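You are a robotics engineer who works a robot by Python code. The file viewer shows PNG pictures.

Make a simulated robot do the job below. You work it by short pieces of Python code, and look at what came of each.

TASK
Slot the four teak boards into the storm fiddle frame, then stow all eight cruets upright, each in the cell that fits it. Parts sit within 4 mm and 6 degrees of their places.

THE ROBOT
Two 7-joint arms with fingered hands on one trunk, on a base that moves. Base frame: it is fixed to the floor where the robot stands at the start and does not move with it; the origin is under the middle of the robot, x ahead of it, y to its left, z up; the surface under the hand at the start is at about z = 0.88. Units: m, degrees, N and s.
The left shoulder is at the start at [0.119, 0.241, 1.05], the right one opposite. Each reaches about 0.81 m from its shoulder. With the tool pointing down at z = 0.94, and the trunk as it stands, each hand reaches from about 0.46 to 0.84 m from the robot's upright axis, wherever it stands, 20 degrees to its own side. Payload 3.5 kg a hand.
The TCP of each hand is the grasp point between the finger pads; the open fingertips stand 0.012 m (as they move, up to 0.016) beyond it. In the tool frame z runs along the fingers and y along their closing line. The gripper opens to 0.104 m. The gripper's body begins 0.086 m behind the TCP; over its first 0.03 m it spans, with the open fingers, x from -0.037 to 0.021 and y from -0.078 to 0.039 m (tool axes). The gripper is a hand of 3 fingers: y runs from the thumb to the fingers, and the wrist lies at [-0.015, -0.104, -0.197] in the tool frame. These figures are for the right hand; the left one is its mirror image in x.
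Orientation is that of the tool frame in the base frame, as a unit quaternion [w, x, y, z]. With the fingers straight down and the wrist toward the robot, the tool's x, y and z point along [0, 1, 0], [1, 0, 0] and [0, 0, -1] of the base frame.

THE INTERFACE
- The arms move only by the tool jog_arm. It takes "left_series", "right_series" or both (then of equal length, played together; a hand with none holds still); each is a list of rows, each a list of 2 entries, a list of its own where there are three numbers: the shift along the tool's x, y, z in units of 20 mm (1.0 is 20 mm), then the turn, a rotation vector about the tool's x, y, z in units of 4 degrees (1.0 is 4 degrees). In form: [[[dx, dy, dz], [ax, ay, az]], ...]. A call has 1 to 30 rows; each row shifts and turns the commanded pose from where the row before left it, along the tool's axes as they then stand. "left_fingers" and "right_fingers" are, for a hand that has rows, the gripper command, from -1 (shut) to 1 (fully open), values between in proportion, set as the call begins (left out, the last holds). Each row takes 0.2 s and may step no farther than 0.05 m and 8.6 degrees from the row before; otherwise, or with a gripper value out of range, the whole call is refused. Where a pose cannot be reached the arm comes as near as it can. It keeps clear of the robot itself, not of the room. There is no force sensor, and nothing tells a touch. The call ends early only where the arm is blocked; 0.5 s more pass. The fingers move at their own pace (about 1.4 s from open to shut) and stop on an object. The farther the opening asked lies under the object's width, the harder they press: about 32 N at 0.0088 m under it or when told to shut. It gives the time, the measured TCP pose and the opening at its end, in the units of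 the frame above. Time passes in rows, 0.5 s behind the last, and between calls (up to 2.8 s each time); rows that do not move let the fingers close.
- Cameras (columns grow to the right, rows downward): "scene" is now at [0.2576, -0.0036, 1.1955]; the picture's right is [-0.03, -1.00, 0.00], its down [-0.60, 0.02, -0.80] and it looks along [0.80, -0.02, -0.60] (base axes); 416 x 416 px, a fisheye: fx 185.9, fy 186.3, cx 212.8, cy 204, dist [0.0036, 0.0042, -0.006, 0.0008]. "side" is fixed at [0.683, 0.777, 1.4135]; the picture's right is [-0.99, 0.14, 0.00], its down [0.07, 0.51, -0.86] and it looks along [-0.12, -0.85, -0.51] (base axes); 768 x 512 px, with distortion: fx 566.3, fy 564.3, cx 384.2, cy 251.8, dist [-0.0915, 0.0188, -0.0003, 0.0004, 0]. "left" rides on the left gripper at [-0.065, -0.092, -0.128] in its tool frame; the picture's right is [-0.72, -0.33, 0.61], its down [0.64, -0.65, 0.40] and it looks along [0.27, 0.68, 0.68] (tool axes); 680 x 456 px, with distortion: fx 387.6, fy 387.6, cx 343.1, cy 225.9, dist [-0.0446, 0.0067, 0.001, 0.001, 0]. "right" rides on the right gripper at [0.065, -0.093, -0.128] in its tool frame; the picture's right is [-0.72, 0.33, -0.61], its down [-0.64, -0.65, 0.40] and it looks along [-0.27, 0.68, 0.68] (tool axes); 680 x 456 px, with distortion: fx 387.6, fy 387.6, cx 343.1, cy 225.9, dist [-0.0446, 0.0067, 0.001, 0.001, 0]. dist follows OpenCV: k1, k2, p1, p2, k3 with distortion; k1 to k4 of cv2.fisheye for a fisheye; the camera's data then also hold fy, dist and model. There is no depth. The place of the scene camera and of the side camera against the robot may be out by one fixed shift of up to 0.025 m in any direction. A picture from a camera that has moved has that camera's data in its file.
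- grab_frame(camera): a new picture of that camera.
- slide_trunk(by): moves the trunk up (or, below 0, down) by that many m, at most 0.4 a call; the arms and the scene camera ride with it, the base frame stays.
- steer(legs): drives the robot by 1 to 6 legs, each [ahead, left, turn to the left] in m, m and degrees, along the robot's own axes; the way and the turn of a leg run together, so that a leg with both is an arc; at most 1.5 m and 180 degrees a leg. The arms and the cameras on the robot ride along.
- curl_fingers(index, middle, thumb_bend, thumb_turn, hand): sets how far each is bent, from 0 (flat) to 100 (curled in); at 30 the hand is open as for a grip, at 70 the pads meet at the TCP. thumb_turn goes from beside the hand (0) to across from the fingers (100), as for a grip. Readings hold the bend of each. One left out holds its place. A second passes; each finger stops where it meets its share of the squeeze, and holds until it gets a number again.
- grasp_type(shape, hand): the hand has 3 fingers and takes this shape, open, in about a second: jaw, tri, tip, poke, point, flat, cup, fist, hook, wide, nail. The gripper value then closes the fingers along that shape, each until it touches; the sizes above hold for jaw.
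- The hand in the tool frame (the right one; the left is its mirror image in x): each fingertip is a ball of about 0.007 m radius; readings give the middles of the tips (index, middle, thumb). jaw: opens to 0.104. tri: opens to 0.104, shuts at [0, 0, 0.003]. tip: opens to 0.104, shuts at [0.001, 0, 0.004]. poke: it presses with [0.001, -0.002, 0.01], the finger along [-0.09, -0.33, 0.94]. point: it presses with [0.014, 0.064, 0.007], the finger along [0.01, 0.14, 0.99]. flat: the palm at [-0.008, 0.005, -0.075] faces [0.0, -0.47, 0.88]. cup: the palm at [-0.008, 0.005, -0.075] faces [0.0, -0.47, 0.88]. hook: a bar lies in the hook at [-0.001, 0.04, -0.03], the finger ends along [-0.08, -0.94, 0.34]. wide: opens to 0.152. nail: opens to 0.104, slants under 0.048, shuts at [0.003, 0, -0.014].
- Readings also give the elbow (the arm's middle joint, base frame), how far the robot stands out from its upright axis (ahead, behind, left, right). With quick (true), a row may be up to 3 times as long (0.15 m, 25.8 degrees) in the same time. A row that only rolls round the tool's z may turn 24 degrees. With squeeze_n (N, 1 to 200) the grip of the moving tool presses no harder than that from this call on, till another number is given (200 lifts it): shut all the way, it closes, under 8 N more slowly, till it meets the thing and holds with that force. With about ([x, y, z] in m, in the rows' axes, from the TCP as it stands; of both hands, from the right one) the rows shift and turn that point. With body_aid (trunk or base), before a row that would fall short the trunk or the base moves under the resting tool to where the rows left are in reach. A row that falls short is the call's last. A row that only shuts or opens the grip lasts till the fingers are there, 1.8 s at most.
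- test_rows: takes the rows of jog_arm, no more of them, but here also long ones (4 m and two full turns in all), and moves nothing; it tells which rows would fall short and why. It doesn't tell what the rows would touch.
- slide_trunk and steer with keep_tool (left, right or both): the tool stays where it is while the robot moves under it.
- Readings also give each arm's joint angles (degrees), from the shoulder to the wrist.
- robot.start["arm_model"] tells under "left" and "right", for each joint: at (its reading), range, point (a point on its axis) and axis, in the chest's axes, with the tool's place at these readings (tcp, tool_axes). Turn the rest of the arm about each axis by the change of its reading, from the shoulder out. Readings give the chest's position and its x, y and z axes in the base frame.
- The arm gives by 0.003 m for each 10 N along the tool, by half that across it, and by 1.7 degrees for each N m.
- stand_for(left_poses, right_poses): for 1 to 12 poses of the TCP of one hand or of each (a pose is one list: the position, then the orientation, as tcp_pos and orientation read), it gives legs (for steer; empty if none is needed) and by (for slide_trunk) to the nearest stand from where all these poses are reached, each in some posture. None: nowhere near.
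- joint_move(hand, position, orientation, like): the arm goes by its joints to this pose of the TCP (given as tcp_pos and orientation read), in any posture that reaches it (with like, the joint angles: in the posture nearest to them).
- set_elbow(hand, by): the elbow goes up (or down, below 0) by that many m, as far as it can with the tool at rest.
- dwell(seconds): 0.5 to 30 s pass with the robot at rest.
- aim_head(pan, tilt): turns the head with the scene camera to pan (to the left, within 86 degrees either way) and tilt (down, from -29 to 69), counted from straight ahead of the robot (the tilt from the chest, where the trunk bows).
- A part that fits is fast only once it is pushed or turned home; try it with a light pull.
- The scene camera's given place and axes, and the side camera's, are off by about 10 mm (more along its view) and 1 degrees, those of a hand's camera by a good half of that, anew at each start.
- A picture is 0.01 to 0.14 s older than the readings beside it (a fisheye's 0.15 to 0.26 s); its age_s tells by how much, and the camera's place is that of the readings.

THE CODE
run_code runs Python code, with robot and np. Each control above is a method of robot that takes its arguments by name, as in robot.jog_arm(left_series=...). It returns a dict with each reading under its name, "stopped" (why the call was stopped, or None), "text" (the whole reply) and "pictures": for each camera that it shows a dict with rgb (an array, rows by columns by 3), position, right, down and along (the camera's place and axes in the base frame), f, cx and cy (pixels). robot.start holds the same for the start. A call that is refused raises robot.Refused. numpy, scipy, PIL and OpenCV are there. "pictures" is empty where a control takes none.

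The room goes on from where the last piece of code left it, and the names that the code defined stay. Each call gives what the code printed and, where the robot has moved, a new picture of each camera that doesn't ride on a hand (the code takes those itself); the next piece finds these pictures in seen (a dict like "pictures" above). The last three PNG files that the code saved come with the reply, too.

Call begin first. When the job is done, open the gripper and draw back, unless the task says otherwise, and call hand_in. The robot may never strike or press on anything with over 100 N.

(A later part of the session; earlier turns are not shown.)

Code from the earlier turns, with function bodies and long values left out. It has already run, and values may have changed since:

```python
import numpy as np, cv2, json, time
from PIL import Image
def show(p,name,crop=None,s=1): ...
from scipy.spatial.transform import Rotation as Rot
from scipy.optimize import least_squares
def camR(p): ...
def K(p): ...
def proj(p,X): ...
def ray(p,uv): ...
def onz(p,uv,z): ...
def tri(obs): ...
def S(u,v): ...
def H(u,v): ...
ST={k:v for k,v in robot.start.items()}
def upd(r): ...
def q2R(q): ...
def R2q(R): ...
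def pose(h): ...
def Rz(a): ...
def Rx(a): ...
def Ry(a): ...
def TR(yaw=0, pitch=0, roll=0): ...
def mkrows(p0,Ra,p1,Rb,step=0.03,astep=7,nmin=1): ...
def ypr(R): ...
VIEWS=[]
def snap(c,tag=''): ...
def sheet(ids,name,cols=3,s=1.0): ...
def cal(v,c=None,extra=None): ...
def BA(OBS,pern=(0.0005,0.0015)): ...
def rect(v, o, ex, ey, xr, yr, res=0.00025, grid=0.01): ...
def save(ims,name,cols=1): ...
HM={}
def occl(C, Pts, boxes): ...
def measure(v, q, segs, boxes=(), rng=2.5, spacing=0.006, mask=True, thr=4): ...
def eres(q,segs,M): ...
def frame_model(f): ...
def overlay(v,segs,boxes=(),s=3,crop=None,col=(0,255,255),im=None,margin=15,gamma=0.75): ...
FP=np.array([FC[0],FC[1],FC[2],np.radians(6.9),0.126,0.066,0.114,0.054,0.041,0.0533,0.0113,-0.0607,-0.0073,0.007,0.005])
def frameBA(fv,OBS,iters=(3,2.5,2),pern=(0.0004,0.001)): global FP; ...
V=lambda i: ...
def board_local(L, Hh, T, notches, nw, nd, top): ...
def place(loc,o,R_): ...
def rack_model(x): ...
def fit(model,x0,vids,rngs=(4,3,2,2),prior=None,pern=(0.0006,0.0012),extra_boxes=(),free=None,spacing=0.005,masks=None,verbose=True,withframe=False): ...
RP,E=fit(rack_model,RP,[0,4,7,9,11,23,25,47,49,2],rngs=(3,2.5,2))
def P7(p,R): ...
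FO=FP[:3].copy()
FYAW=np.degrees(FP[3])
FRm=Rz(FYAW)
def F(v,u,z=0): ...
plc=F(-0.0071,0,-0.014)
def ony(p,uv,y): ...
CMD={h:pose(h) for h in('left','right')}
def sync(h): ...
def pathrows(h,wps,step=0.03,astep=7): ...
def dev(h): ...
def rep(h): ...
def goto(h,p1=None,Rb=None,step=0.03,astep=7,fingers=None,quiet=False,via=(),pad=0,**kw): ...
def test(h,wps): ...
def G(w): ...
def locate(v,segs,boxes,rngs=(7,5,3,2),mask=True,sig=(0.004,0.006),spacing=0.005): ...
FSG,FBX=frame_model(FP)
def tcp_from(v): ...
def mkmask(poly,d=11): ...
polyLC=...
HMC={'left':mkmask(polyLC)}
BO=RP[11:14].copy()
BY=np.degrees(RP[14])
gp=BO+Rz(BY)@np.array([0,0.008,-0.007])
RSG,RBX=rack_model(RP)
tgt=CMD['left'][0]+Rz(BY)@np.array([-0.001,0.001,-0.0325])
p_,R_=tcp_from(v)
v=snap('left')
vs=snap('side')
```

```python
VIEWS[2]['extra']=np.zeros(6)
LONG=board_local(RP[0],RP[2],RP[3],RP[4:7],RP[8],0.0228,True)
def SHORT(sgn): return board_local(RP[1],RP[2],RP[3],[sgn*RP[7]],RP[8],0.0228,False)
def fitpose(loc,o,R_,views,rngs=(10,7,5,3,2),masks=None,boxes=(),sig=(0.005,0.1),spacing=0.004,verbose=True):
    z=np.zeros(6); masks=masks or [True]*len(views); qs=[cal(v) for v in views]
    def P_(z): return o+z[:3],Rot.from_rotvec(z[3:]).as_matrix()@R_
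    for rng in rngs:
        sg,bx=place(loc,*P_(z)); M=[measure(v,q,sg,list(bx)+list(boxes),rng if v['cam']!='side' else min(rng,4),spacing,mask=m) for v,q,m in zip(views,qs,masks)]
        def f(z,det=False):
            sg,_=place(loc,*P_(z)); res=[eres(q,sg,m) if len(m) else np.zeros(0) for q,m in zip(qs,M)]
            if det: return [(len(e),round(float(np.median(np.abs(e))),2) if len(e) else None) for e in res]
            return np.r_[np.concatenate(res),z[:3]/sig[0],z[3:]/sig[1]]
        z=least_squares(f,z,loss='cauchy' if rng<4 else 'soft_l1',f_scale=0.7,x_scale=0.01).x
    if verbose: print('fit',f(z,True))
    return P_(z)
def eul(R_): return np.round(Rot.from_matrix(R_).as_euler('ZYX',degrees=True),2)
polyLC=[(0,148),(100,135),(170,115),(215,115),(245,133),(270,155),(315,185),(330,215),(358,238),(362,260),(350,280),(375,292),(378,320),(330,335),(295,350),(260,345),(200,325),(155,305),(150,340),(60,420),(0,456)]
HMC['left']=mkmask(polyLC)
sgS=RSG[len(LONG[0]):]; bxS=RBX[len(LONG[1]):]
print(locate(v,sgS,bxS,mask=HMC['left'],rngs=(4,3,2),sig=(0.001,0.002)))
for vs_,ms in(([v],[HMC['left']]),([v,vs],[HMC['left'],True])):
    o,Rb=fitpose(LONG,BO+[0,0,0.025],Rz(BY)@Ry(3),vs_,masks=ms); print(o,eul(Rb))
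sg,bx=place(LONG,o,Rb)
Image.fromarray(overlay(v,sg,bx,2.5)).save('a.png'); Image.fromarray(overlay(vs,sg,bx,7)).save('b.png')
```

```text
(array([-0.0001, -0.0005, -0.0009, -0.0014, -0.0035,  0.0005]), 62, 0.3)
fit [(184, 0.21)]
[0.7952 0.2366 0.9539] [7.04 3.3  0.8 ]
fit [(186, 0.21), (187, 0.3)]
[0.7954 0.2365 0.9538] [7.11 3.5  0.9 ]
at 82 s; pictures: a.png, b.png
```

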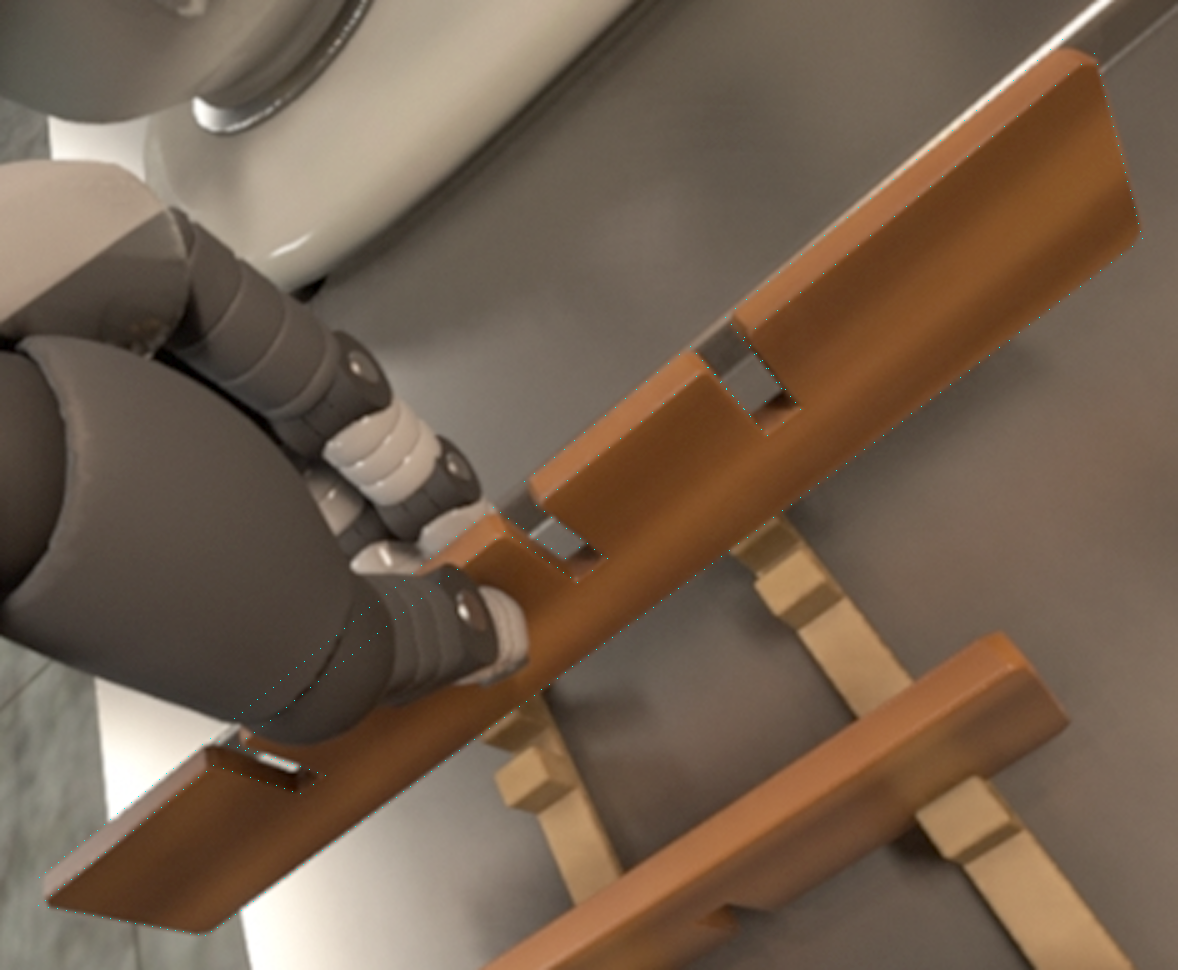

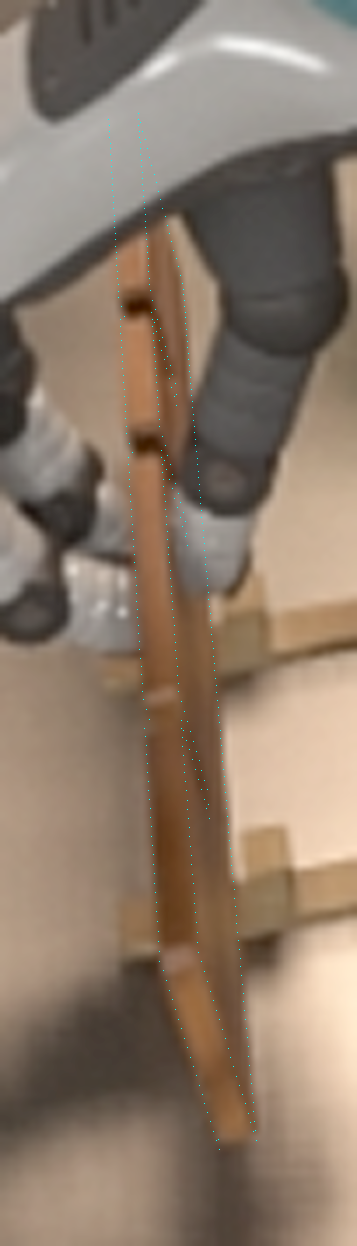

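```python
def inhand(v,o,Rb):
    p_,R_=tcp_from(v); return R_.T@(o-p_),R_.T@Rb
def tool_for(ih,o,Rb):
    R_=Rb@ih[1].T; return o-R_@ih[0],R_
IH=inhand(v,o,Rb); print(IH)
DEP=FP[8]; BH=RP[2]
Rt=Rz(FYAW-180)
def longpose(h): return F(FP[12],0,h+BH),Rt   # h: board bottom above frame top
pT,RT=tool_for(IH,*longpose(0.015)); print(pT,ypr(RT))
goto('left',CMD['left'][0]+[-0.01,0,0.125],step=0.02)
wps=[([0.63,0.13,1.06],TR(-83)),(pT+[0,0,0.05],RT)]
print(test('left',wps+[(pT,RT),(pT-[0,0,0.06],RT)]))
goto('left',*wps[1],via=wps[:1],step=0.02,astep=5)
goto('left',pT,RT,step=0.015,pad=2); print(ST['left_elbow'])
goto('right',[0.64,-0.21,1.03],TR(92),pad=1)
vl=snap('left'); vr=snap('right'); show(vl,'a',None,2); show(vr,'b',None,2)
```

```text
(array([-0.0083,  0.0015, -0.0101]), array([[ 0.005 ,  0.9998, -0.0201],
       [ 0.9979, -0.0037,  0.0643],
       [ 0.0643, -0.0203, -0.9977]]))
[ 0.5475 -0.0021  0.9801] [-173.2623    3.6889   -1.1521]
left [0.7807 0.245  1.0699] ypr [ 6.7 -0.  -0.2] dev [-0.9 -2.4 -0.6] [-0.2 -0.  -0.2] w 0.0007 J [123, 41, -99, 84, 77, -74, 52]
every row is in reach
left fingertips at the last pose, as now bent (base frame): [[0.539, 0.002, 0.916], [0.54, -0.014, 0.915], [0.553, -0.001, 0.916]]
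left [ 0.5467 -0.0037  1.0281] ypr [-173.6    3.6   -1.4] dev [-0.8 -1.6 -2. ] [ 0.3 -0.1 -0.4] w 0.0007 J [107, 3, -81, 68, 133, -110, -96]
left [ 0.5461 -0.004   0.9791] ypr [-173.5    3.6   -1.4] dev [-1.4 -1.9 -1. ] [ 0.3 -0.1 -0.3] w 0.0007 J [102, 4, -85, 71, 129, -106, -98]
[0.528, 0.2333, 1.1427]
right [ 0.6427 -0.21    1.0299] ypr [92.2 -0.   0. ] dev [ 2.7  0.  -0.1] [0.  0.  0.2] w 0.1038 J [114, 52, -91, 90, 128, -77, -55]
at 95 s; pictures: scene, side, a.png, b.png
```

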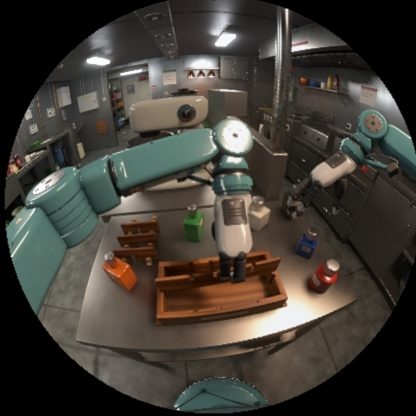

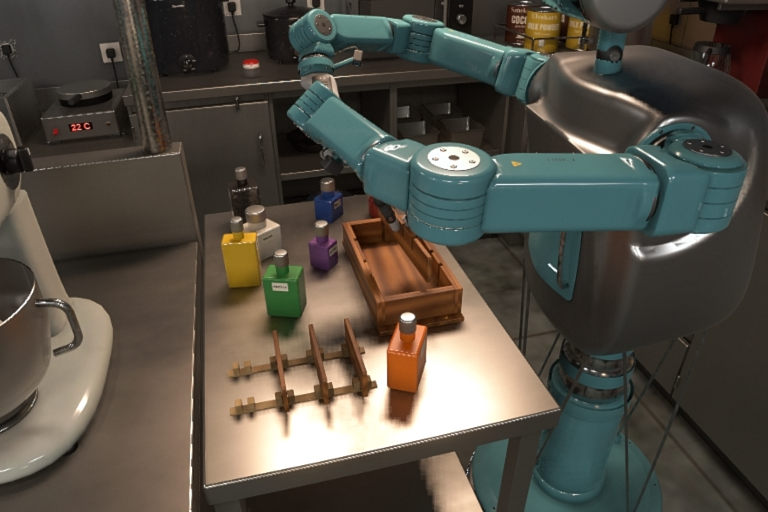

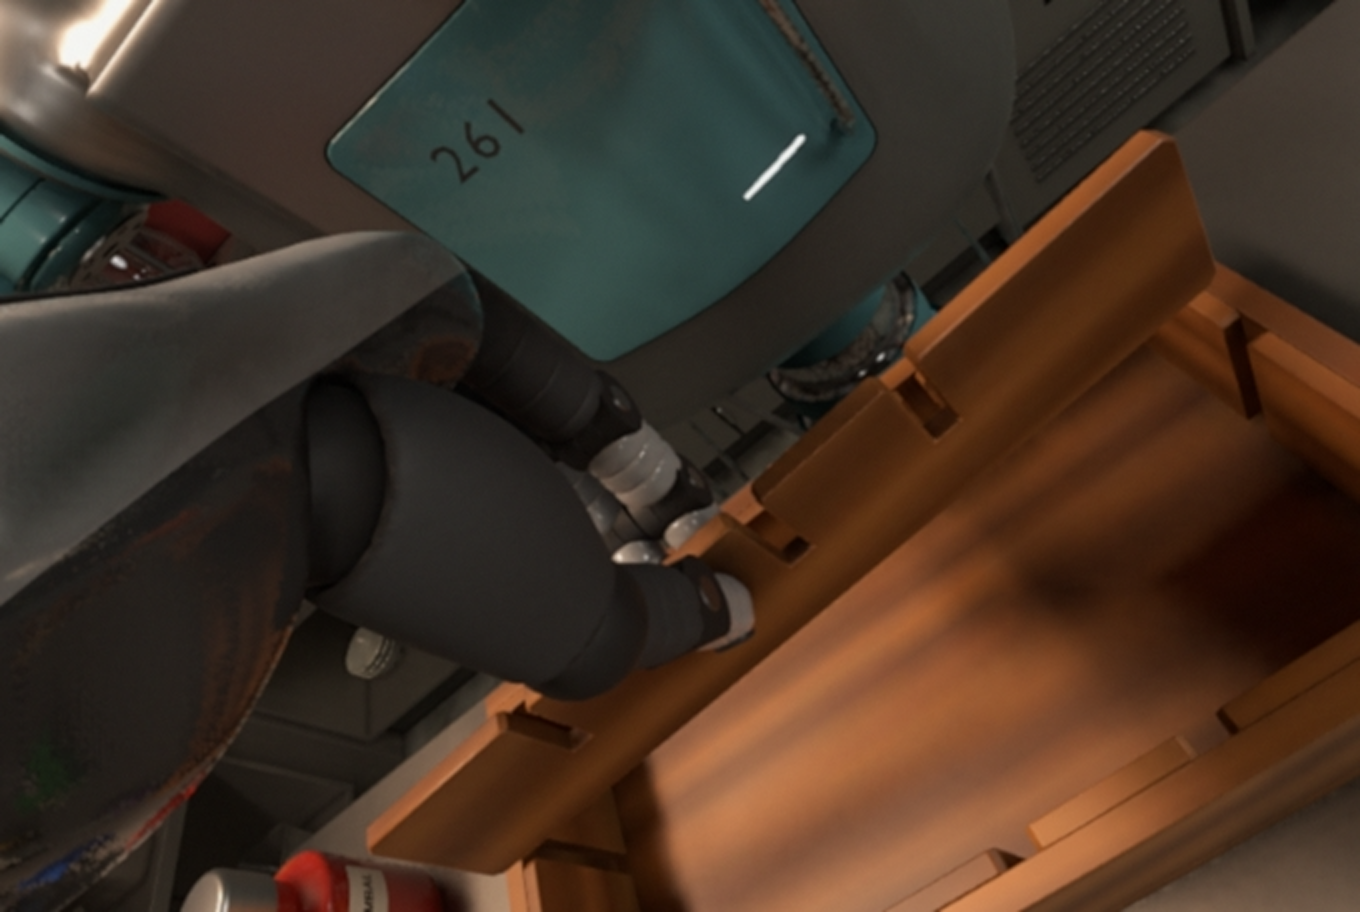

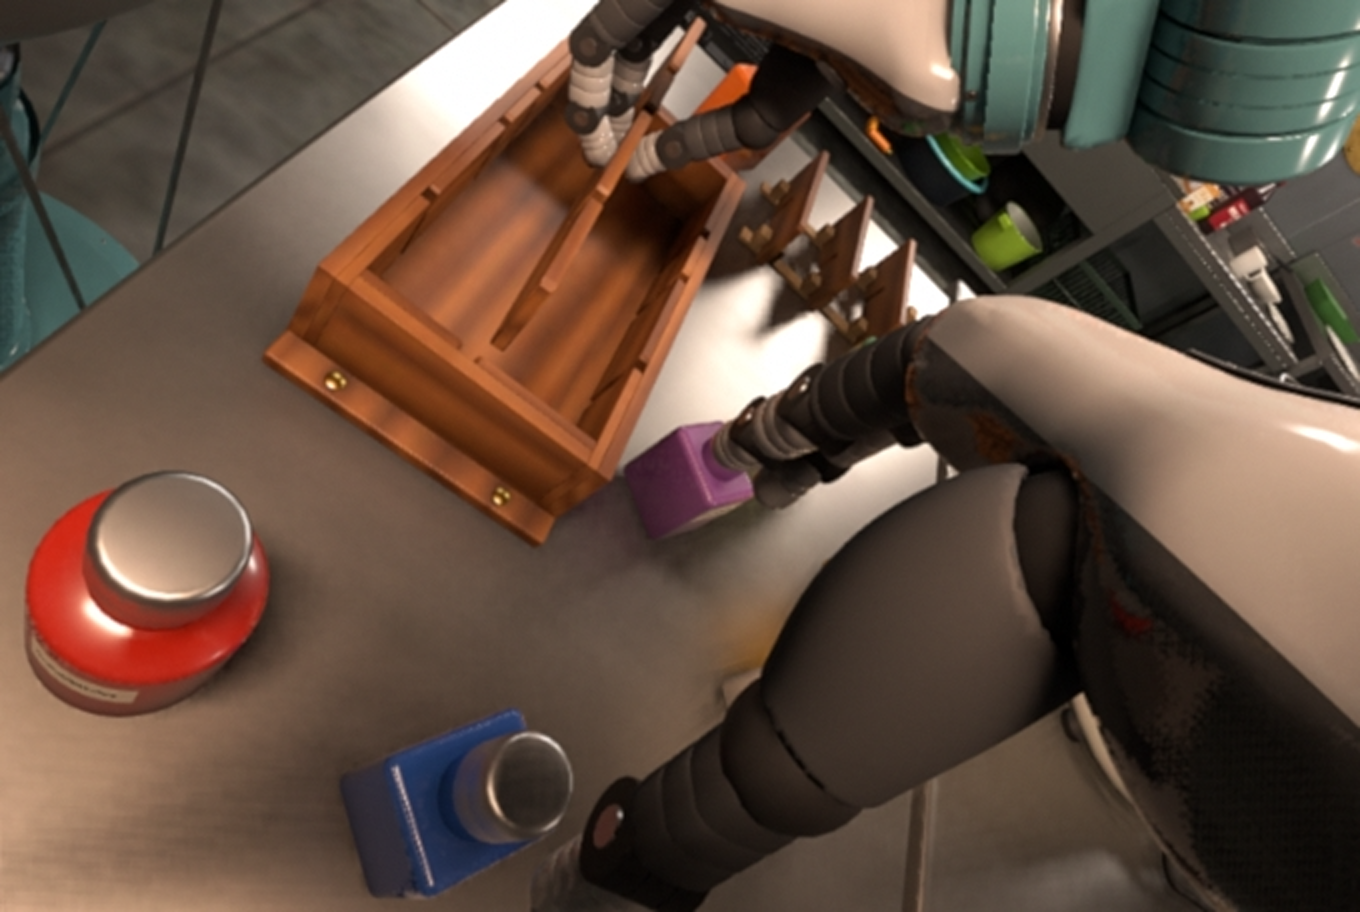

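```python
def inF(p): return (np.array(p)-FO)@FRm*1000
def check(h,loc,views,masks,Lh,extra=([],[]),rngs=(5,3,2),verbose=True):
    # views[0] is the holding hand's view
    global IH
    v=views[0]; o=v['tcp']+v['R']@IH[0]; Rb=v['R']@IH[1]
    sg,bx=place(loc,o,Rb); SG=np.concatenate([FSG]+list(extra[0])); BX=FBX+list(extra[1])
    for w,m in zip(views,masks):
        if w['cam']!='side':
            e,n,md=locate(w,SG,BX+bx,rngs=(5,3,2,1.5),mask=m,sig=(0.002,0.004))
            if verbose: print(w['cam'],np.round(e*1000,1),n,md)
    p_,R_=tcp_from(v); o=p_+R_@IH[0]; Rb=R_@IH[1]
    o,Rb=fitpose(loc,o,Rb,views,rngs=rngs,masks=masks,boxes=BX,sig=(0.003,0.03),verbose=verbose)
    ih=inhand(v,o,Rb); print('slip',np.round((ih[0]-IH[0])*1000,1),np.round(Rot.from_matrix(ih[1]@IH[1].T).as_rotvec(degrees=True),1)); IH=ih
    print('eul',eul(FRm.T@Rb),'bottom ends',np.round(inF(o+Rb@[0,Lh,-BH]),1),np.round(inF(o+Rb@[0,-Lh,-BH]),1),'top',np.round(inF(o),1))
    return o,Rb
o,Rb=check('left',LONG,[vl,vr],[HMC['left'],True],RP[0]/2)
sg,bx=place(LONG,o,Rb)
Image.fromarray(overlay(vl,np.concatenate([sg,FSG]),bx+FBX,2.5,crop=(170,50,680,456))).save('a.png'); Image.fromarray(overlay(vr,np.concatenate([sg,FSG]),bx+FBX,4.5)).save('b.png')
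```

```text
left [-0.8  0.9  0.6 -1.4 -0.3  1.7] 90 0.23
right [ 2.2 -0.8 -0.2  0.5  2.6 -0.3] 377 0.16
fit [(91, 0.83), (159, 0.71)]
slip [-0.7  0.6  0. ] [ 4.4  1.3 -2.4]
eul [-177.61    4.52    0.98] bottom ends [  -1.4 -118.7   16.8] [-10.9 116.6  12.8] top [-9.7 -0.4 58.3]
at 95 s; pictures: a.png, b.png
```

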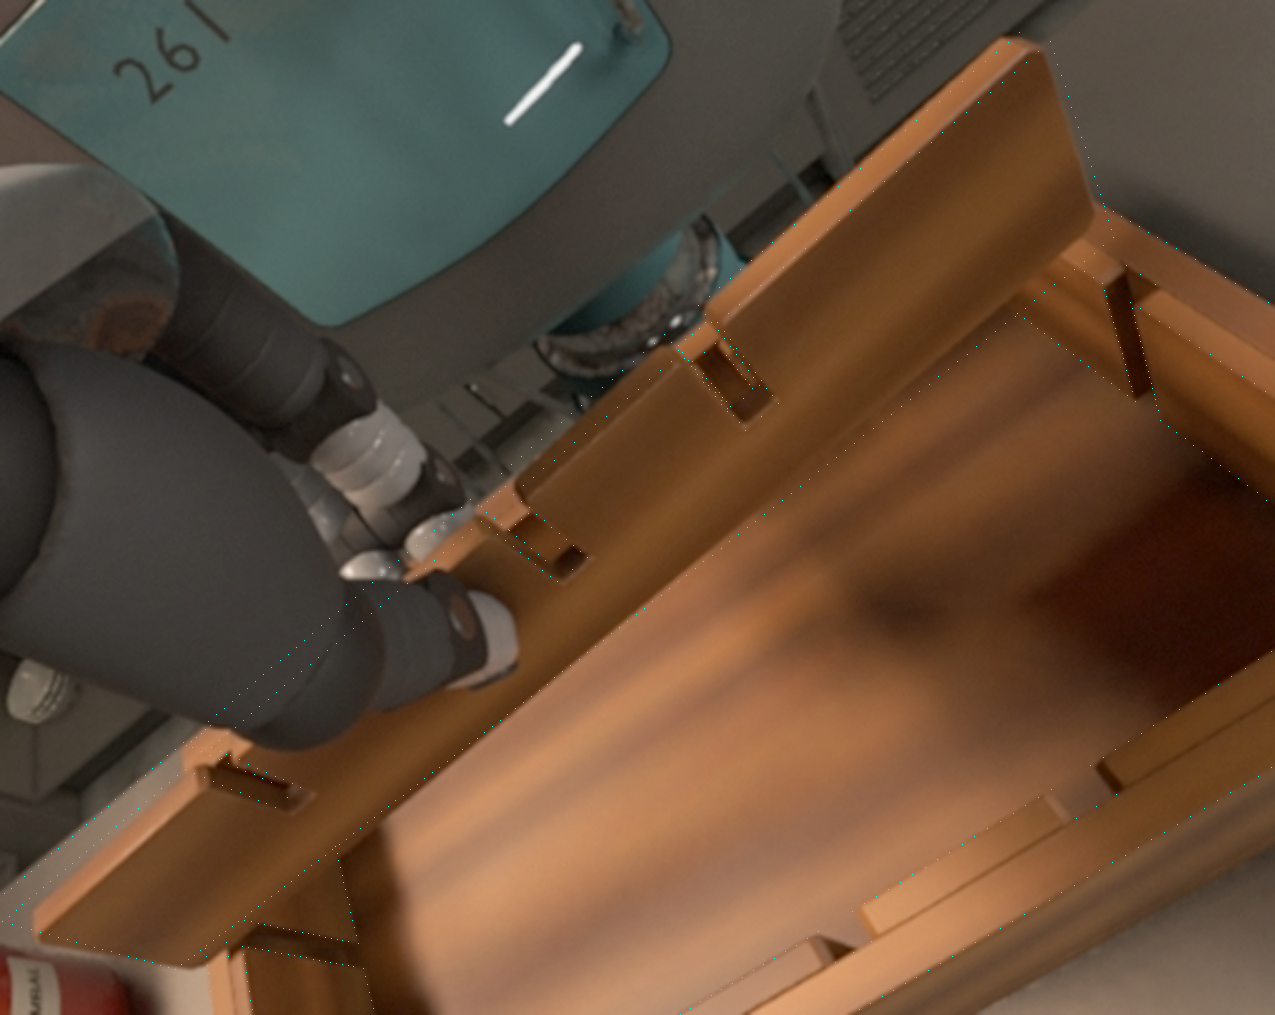

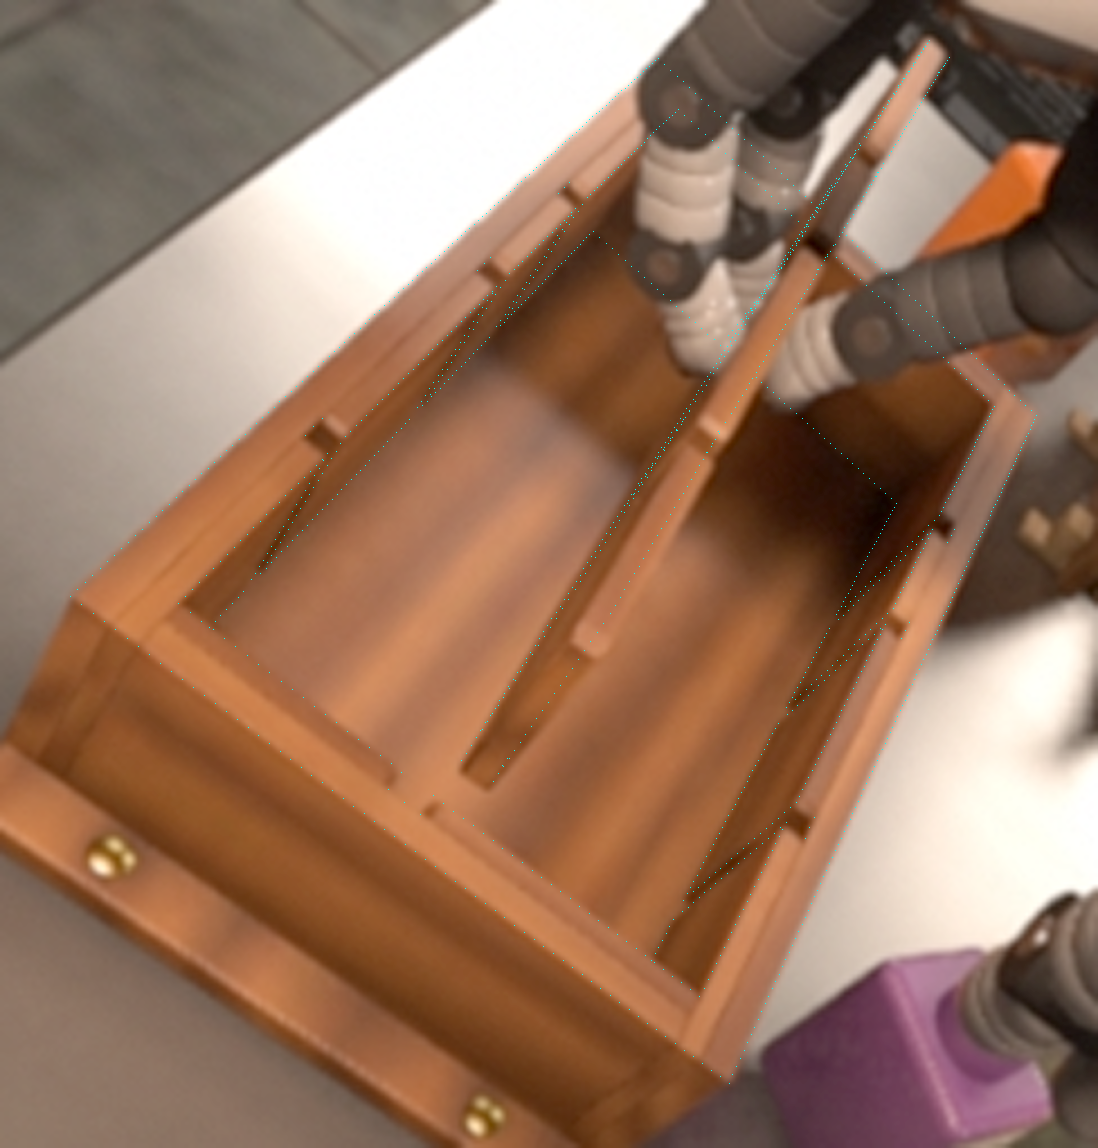

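```python
def pnp(o,Rb,obs):
    def f(z): 
        R_=Rot.from_rotvec(z[3:]).as_matrix()@Rb
        return np.concatenate([proj(cal(v),o+z[:3]+R_@np.array(X_))[0]-uv for v,X_,uv in obs])
    s=least_squares(f,np.zeros(6),x_scale=0.01,loss='soft_l1'); print(np.round(s.fun,1)); return o+s.x[:3],Rot.from_rotvec(s.x[3:]).as_matrix()@Rb
Lh=RP[0]/2;T2=RP[3]/2
ov=lambda u,v_:(170+u/2.5,50+v_/2.5)
obs=[(vl,(-T2,-Lh,0),ov(1043,47)),(vl,(-T2,Lh,0),ov(38,935)),(vl,(-T2,Lh,-BH),ov(200,970)),(vl,(-T2,-Lh,-BH),ov(1098,220)),(vl,(-T2,RP[6]+0.0035,-0.0228),ov(748,423)),(vl,(-T2,RP[5]+0.0035,-0.0228),ov(567,578)),
 (vr,(0,Lh,0),(548/2,285/2)),(vr,(0,-Lh,0),(698/2,22/2)),(vr,(0,Lh,-BH),(498/2,344/2))]
o,Rb=pnp(o,Rb,obs); IH=inhand(vl,o,Rb)
o,Rb=check('left',LONG,[vl,vr],[HMC['left'],True],Lh,rngs=(3,2.5,2,1.5)); print(IH)
upd(robot.dwell(seconds=3)); vl2=snap('left'); vr2=snap('right')
o,Rb=check('left',LONG,[vl2,vr2],[HMC['left'],True],Lh,rngs=(3,2.5,2,1.5)); print(ST['left_fingertips'])
sg,bx=place(LONG,o,Rb)
Image.fromarray(overlay(vl2,np.concatenate([sg,FSG]),bx+FBX,2.5,crop=(170,50,680,456))).save('a.png'); Image.fromarray(overlay(vr2,np.concatenate([sg,FSG]),bx+FBX,4.5)).save('b.png')
```

```text
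[-0.  -2.8 -2.6  1.   0.5 -0.8 -0.3  1.   0.6  0.5  0.9  0.3 -0.  -2.1 -0.3 -1.5 -3.   1.7]
left [-1.1  0.9  0.7 -1.1 -2.   1.8] 99 0.25
right [ 2.2 -0.9 -0.3  0.8  2.6 -0.3] 371 0.15
fit [(172, 0.31), (178, 0.39)]
slip [ 1.  -1.  -1.4] [-0.4 -0.4  0.2]
eul [-176.53    0.49   -0.49] bottom ends [  -1.  -117.8   11.1] [-15.3 117.3  13.1] top [-8.5 -0.6 55.8]
(array([-0.0087,  0.0007, -0.0077]), array([[ 0.0664,  0.9977, -0.0159],
       [ 0.9954, -0.0651,  0.0697],
       [ 0.0685, -0.0205, -0.9974]]))
left [-0.8  0.7  0.5 -0.6 -0.4  1.9] 95 0.26
right [ 2.2 -0.8 -0.1 -0.   2.6 -0.5] 371 0.15
fit [(77, 0.68), (104, 0.69)]
slip [-0.  -0.2  0.8] [ 1.7 -0.6 -0.4]
eul [-176.35    2.2    -1.03] bottom ends [   0.7 -117.3    9.3] [-14.5 117.7  13.5] top [-8.5 -0.7 55. ]
[[-0.0057, 0.0064, 0.0042], [0.0108, 0.0078, 0.0033], [0.0005, -0.0068, 0.004]]
at 98 s; pictures: scene, side, a.png, b.png
```

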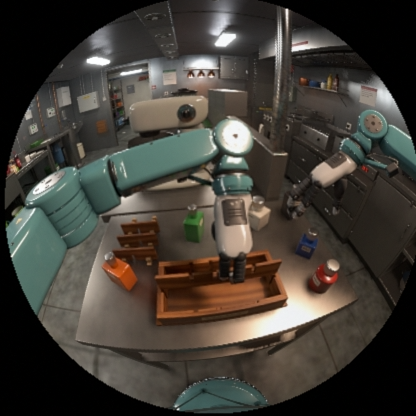

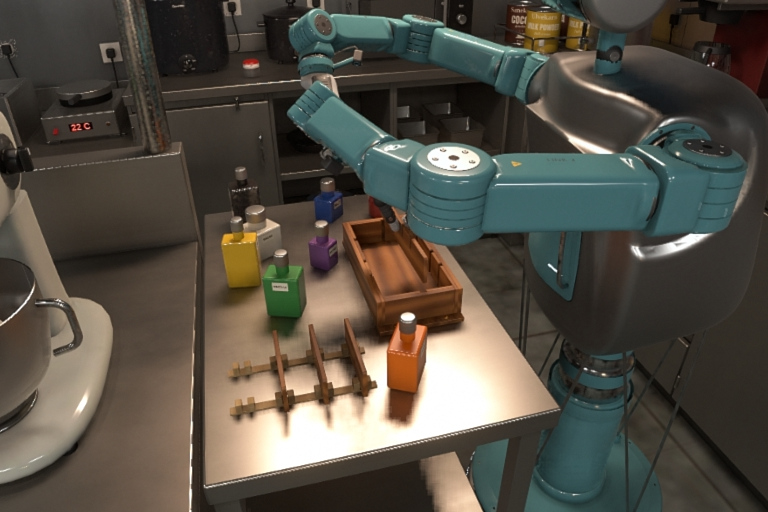

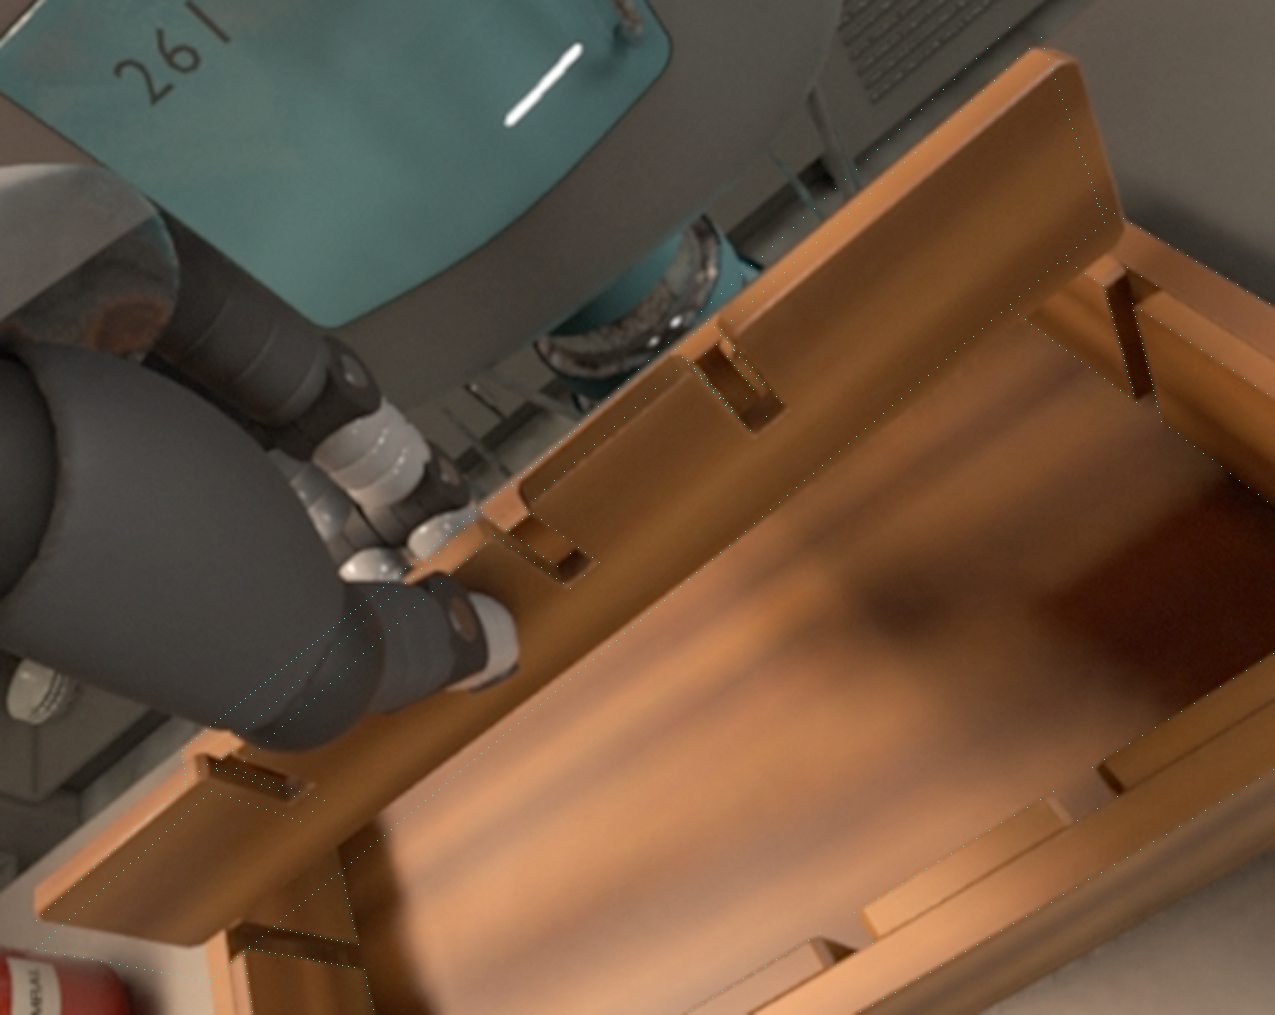

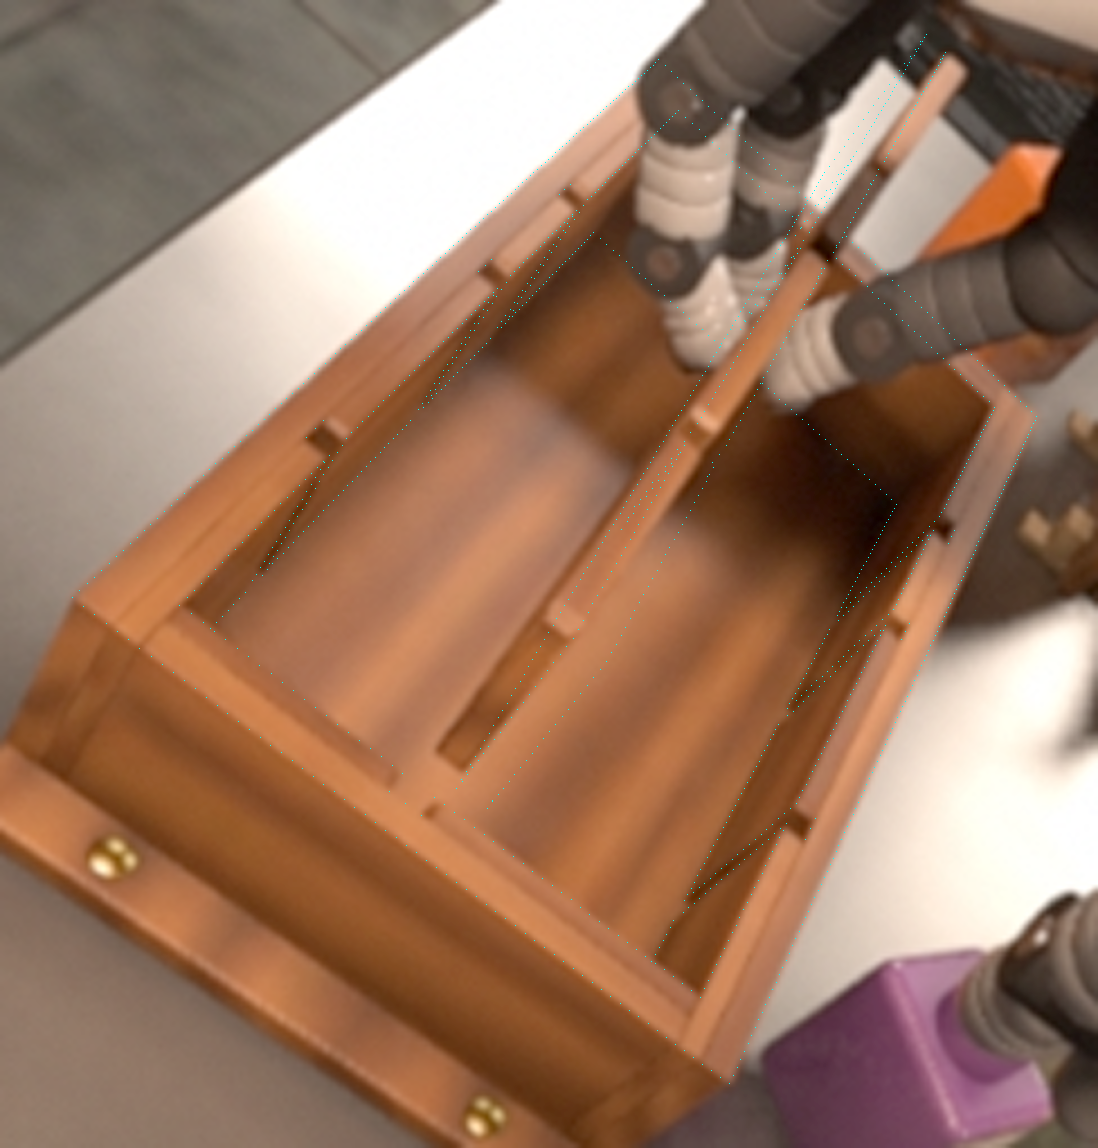

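```python
ims=[];ims2=[];seq=[]
for k in range(8):
    upd(robot.dwell(seconds=0.5)); a=snap('left'); b=snap('right'); seq.append((a,b))
    print(ST['left_fingertips'],ST['left_bend'],ST['left_grip_width'])
    ims.append(cv2.resize(b['rgb'][0:200,210:380],None,fx=2,fy=2,interpolation=cv2.INTER_CUBIC)); ims2.append(cv2.resize(a['rgb'][50:200,520:680],None,fx=2,fy=2,interpolation=cv2.INTER_CUBIC))
save(ims,'a',4); save(ims2,'b',4)
```

```text
[[-0.0057, 0.0064, 0.0042], [0.0108, 0.0078, 0.0033], [0.0005, -0.0068, 0.004]] [70.0, 70.0, 70.0, 100.0] 0.0011
[[-0.0057, 0.0064, 0.0042], [0.0108, 0.0078, 0.0033], [0.0005, -0.0068, 0.004]] [70.0, 70.0, 70.0, 100.0] 0.0011
[[-0.0057, 0.0064, 0.0042], [0.0108, 0.0078, 0.0033], [0.0005, -0.0068, 0.004]] [70.0, 70.0, 70.0, 100.0] 0.0011
[[-0.0057, 0.0064, 0.0042], [0.0108, 0.0078, 0.0033], [0.0005, -0.0068, 0.004]] [70.0, 70.0, 70.0, 100.0] 0.0011
[[-0.0057, 0.0064, 0.0042], [0.0108, 0.0078, 0.0033], [0.0005, -0.0068, 0.004]] [70.0, 70.0, 70.0, 100.0] 0.0011
[[-0.0057, 0.0064, 0.0042], [0.0108, 0.0078, 0.0033], [0.0005, -0.0068, 0.004]] [70.0, 70.0, 70.0, 100.0] 0.0011
[[-0.0057, 0.0064, 0.0042], [0.0108, 0.0078, 0.0033], [0.0005, -0.0068, 0.004]] [70.0, 70.0, 70.0, 100.0] 0.0011
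[[-0.0057, 0.0064, 0.0042], [0.0108, 0.0078, 0.0033], [0.0005, -0.0068, 0.004]] [70.0, 70.0, 70.0, 100.0] 0.0011
at 102 s; pictures: scene, side, a.png, b.png
```

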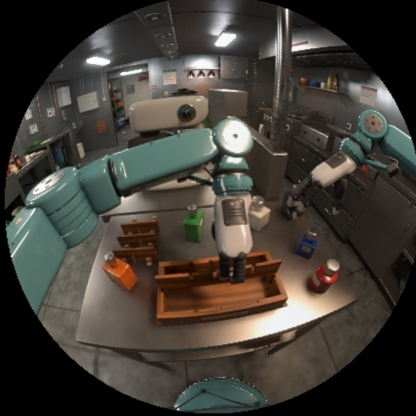

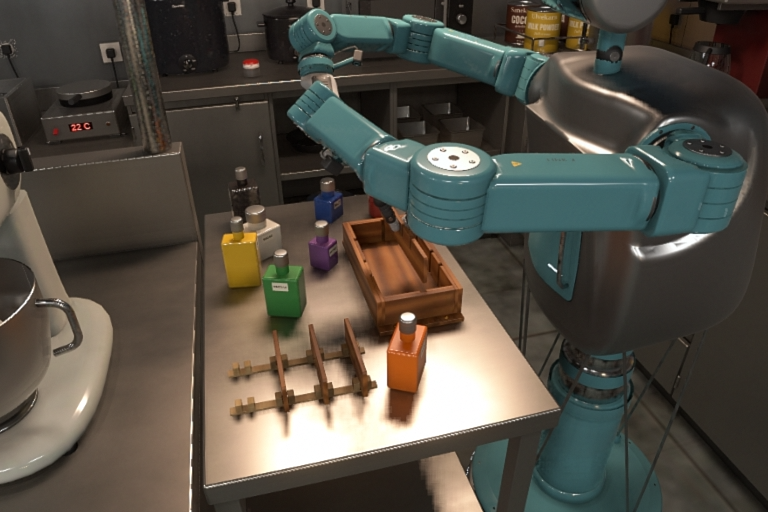

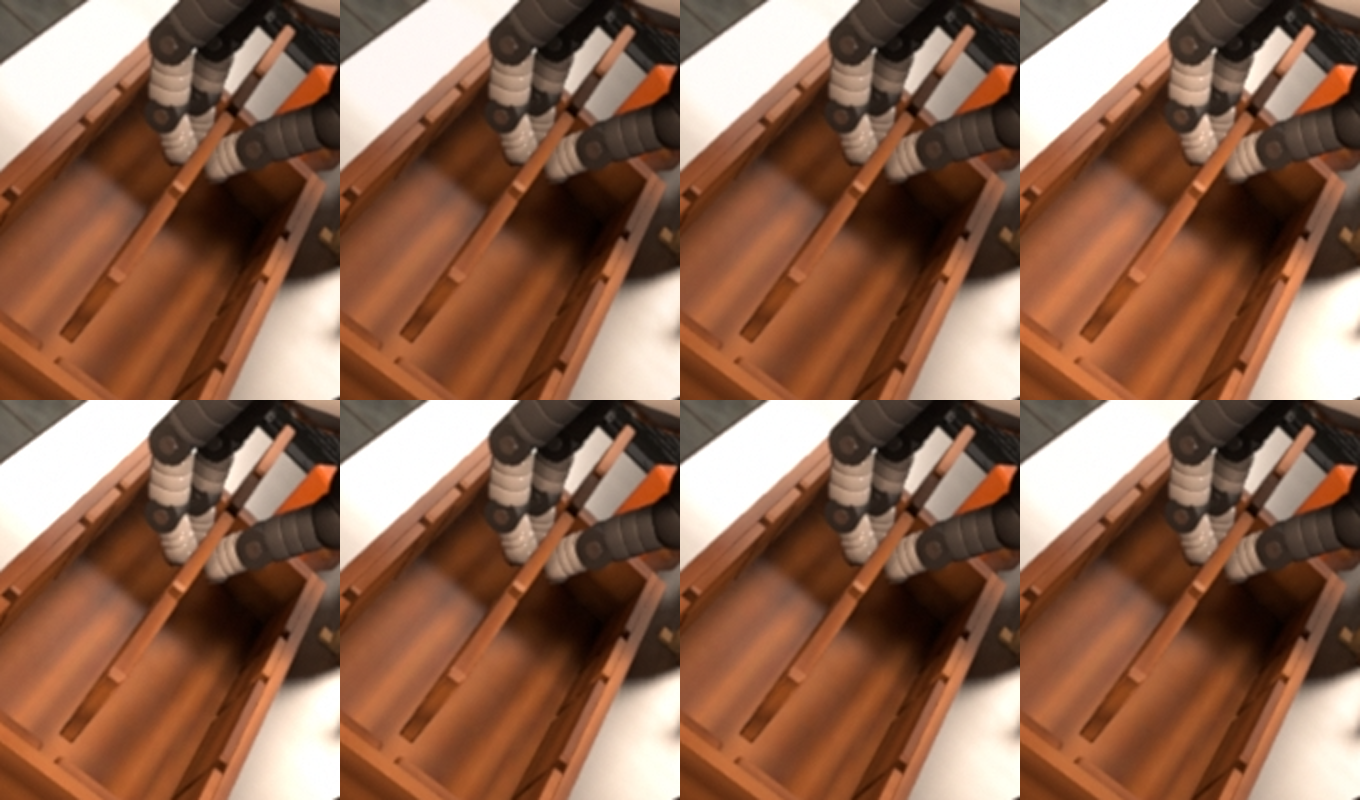

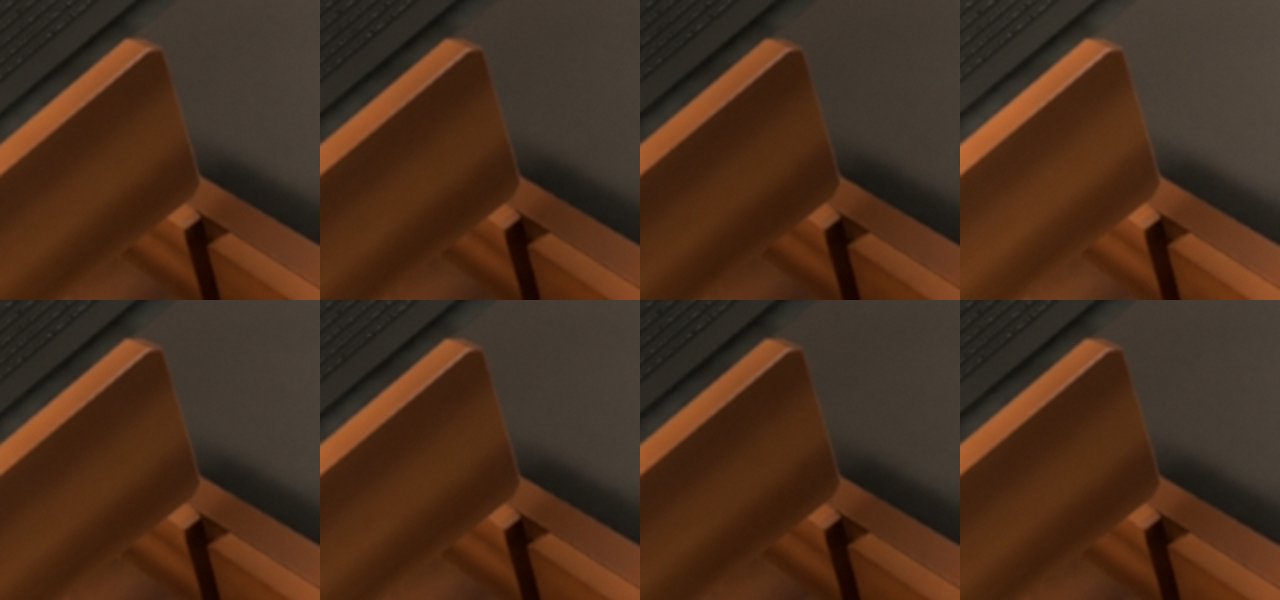

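```python
from scipy.optimize import minimize
def grads(v,s):
    key='g%g'%s
    if key not in v:
        im=cv2.GaussianBlur(np.log(v['rgb'].astype(np.float32)+12),(0,0),s)
        gx=cv2.Sobel(im,cv2.CV_32F,1,0)/8; gy=cv2.Sobel(im,cv2.CV_32F,0,1)/8
        v[key]=np.stack([(gx*gx).sum(2),(gx*gy).sum(2),(gy*gy).sum(2)],2)*s*s
    return v[key]
def search(loc,o,Rb,views,masks,boxes,piv,st=(0.0012,0.0012,0.0012),sr=(2.5,3,2.5),N=1500,rounds=6,seed=0):
    rs=np.random.RandomState(seed); data=[]
    sg,bx=place(loc,o,Rb); Pl=[];Dl=[]
    for A,B in loc[0]:
        n=max(1,int(np.linalg.norm(B-A)/0.005))
        for t in(np.arange(n)+0.5)/n: Pl.append(A+t*(B-A)); Dl.append((B-A)/np.linalg.norm(B-A)*0.001)
    Pl=np.array(Pl);Dl=np.array(Dl)
    for v,m in zip(views,masks):
        q=cal(v); Pw=Pl@Rb.T+o; ok=~occl(q['position'],Pw,list(bx)+list(boxes)); U=proj(q,Pw); Hh,W=v['rgb'].shape[:2]
        ok&=(U[:,0]>8)&(U[:,0]<W-8)&(U[:,1]>8)&(U[:,1]<Hh-8)
        mm=HM.get(v['cam']) if m is True else m
        if mm is not None: ok&=~mm[np.clip(U[:,1],0,Hh-1).astype(int),np.clip(U[:,0],0,W-1).astype(int)]
        T=proj(q,Pw+Dl@Rb.T)-U; T/=np.linalg.norm(T,axis=1,keepdims=True)+1e-9
        data.append((v,q,Pl[ok],np.c_[-T[ok,1],T[ok,0]]))
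    def score(Z,s):
        Rs=Rot.from_rotvec(Z[:,3:]).as_matrix()@Rb; os_=piv+Z[:,:3]+Rot.from_rotvec(Z[:,3:]).apply(o-piv); sc=0
        for v,q,P_,n in data:
            if not len(P_): continue
            Pw=np.einsum('nij,kj->nki',Rs,P_)+os_[:,None]; U=proj(q,Pw.reshape(-1,3)).reshape(len(Z),-1,2).astype(np.float32)
            g=cv2.remap(grads(v,s),U[...,0],U[...,1],cv2.INTER_LINEAR)
            m_=np.sqrt(np.clip(g[...,0]*n[:,0]**2+2*g[...,1]*n[:,0]*n[:,1]+g[...,2]*n[:,1]**2,0,None))
            sc=sc+(m_/(m_+0.06)).sum(1)
        return sc
    sd=np.r_[st,np.radians(sr)]; Z=rs.randn(N*4,6)*sd; Z[0]=0
    for k in range(rounds):
        sc=score(Z,1.5 if k<2 else 0.8)-0.5*((Z/sd)**2).sum(1); top=Z[np.argsort(-sc)[:30]]
        Z=np.vstack([top,top[rs.randint(0,30,N)]+rs.randn(N,6)*sd*0.3*0.6**k])
    z=top[0]; dR=Rot.from_rotvec(z[3:]).as_matrix()
    return piv+z[:3]+dR@(o-piv),dR@Rb
def check(h,loc,views,masks,Lh,extra=([],[]),verbose=True,bot=None,sr=(2,2.5,2),pic=True):
    global IH
    bot=BH if bot is None else bot
    v=views[0]; o=v['tcp']+v['R']@IH[0]; Rb=v['R']@IH[1]
    sg,bx=place(loc,o,Rb); SG=np.concatenate([FSG]+list(extra[0])); BX=FBX+list(extra[1])
    for w,m in zip(views,masks):
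        if w['cam']!='side':
            e,n,md=locate(w,SG,BX+bx,rngs=(5,3,2,1.5),mask=m,sig=(0.002,0.004))
            if verbose: print(w['cam'],np.round(e*1000,1),n,md)
    p_,R_=tcp_from(v); o=p_+R_@IH[0]; Rb=R_@IH[1]
    o,Rb=search(loc,o,Rb,views,masks,BX,p_,sr=sr)
    o,Rb=fitpose(loc,o,Rb,views,rngs=(2.5,2,1.5),masks=masks,boxes=BX,sig=(0.003,0.03),verbose=verbose)
    ih=inhand(v,o,Rb); print('slip',np.round((ih[0]-IH[0])*1000,1),np.round(Rot.from_matrix(ih[1]@IH[1].T).as_rotvec(degrees=True),1)); IH=ih
    print('eul',eul(FRm.T@Rb),'bottom ends',np.round(inF(o+Rb@[0,Lh,-bot]),1),np.round(inF(o+Rb@[0,-Lh,-bot]),1),'top',np.round(inF(o),1))
    if pic:
        sg,bx=place(loc,o,Rb)
        for n,w in zip('abc',views):
            U=proj(cal(w),sg.reshape(-1,3)); Hh,W=w['rgb'].shape[:2]
            cr=(int(max(0,U[:,0].min()-50)),int(max(0,U[:,1].min()-50)),int(min(W,U[:,0].max()+50)),int(min(Hh,U[:,1].max()+50)))
            if cr[2]-cr[0]<20 or cr[3]-cr[1]<20: cr=(0,0,W,Hh)
            s=min(5,1000/max(cr[2]-cr[0],cr[3]-cr[1]))
            im=overlay(w,SG,bx+BX,s,crop=cr,col=(255,255,0)); Image.fromarray(overlay(w,sg,bx+BX,s,crop=cr,im=im)).save(n+'.png')
    return o,Rb
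t0=time.time()
o,Rb=check('left',LONG,list(seq[-1]),[HMC['left'],True],Lh); print(time.time()-t0,IH)
```

```text
left [-0.8  0.7  0.5 -0.2 -0.6  2. ] 89 0.3
right [ 2.2 -0.8 -0.1 -0.1  2.7 -0.5] 369 0.13
fit [(177, 0.33), (208, 0.41)]
slip [-0.1 -0.4 -0.9] [-1.8  0.3  2.9]
eul [-179.22    0.3    -0.69] bottom ends [  -6.2 -117.8   10.8] [ -9.5 117.7  13.6] top [-8.1 -0.6 55.9]
9.098209619522095 (array([-0.0089,  0.0001, -0.0078]), array([[ 0.022 ,  0.9997, -0.0138],
       [ 0.9975, -0.0211,  0.0681],
       [ 0.0678, -0.0152, -0.9976]]))
at 102 s; pictures: a.png, b.png
```

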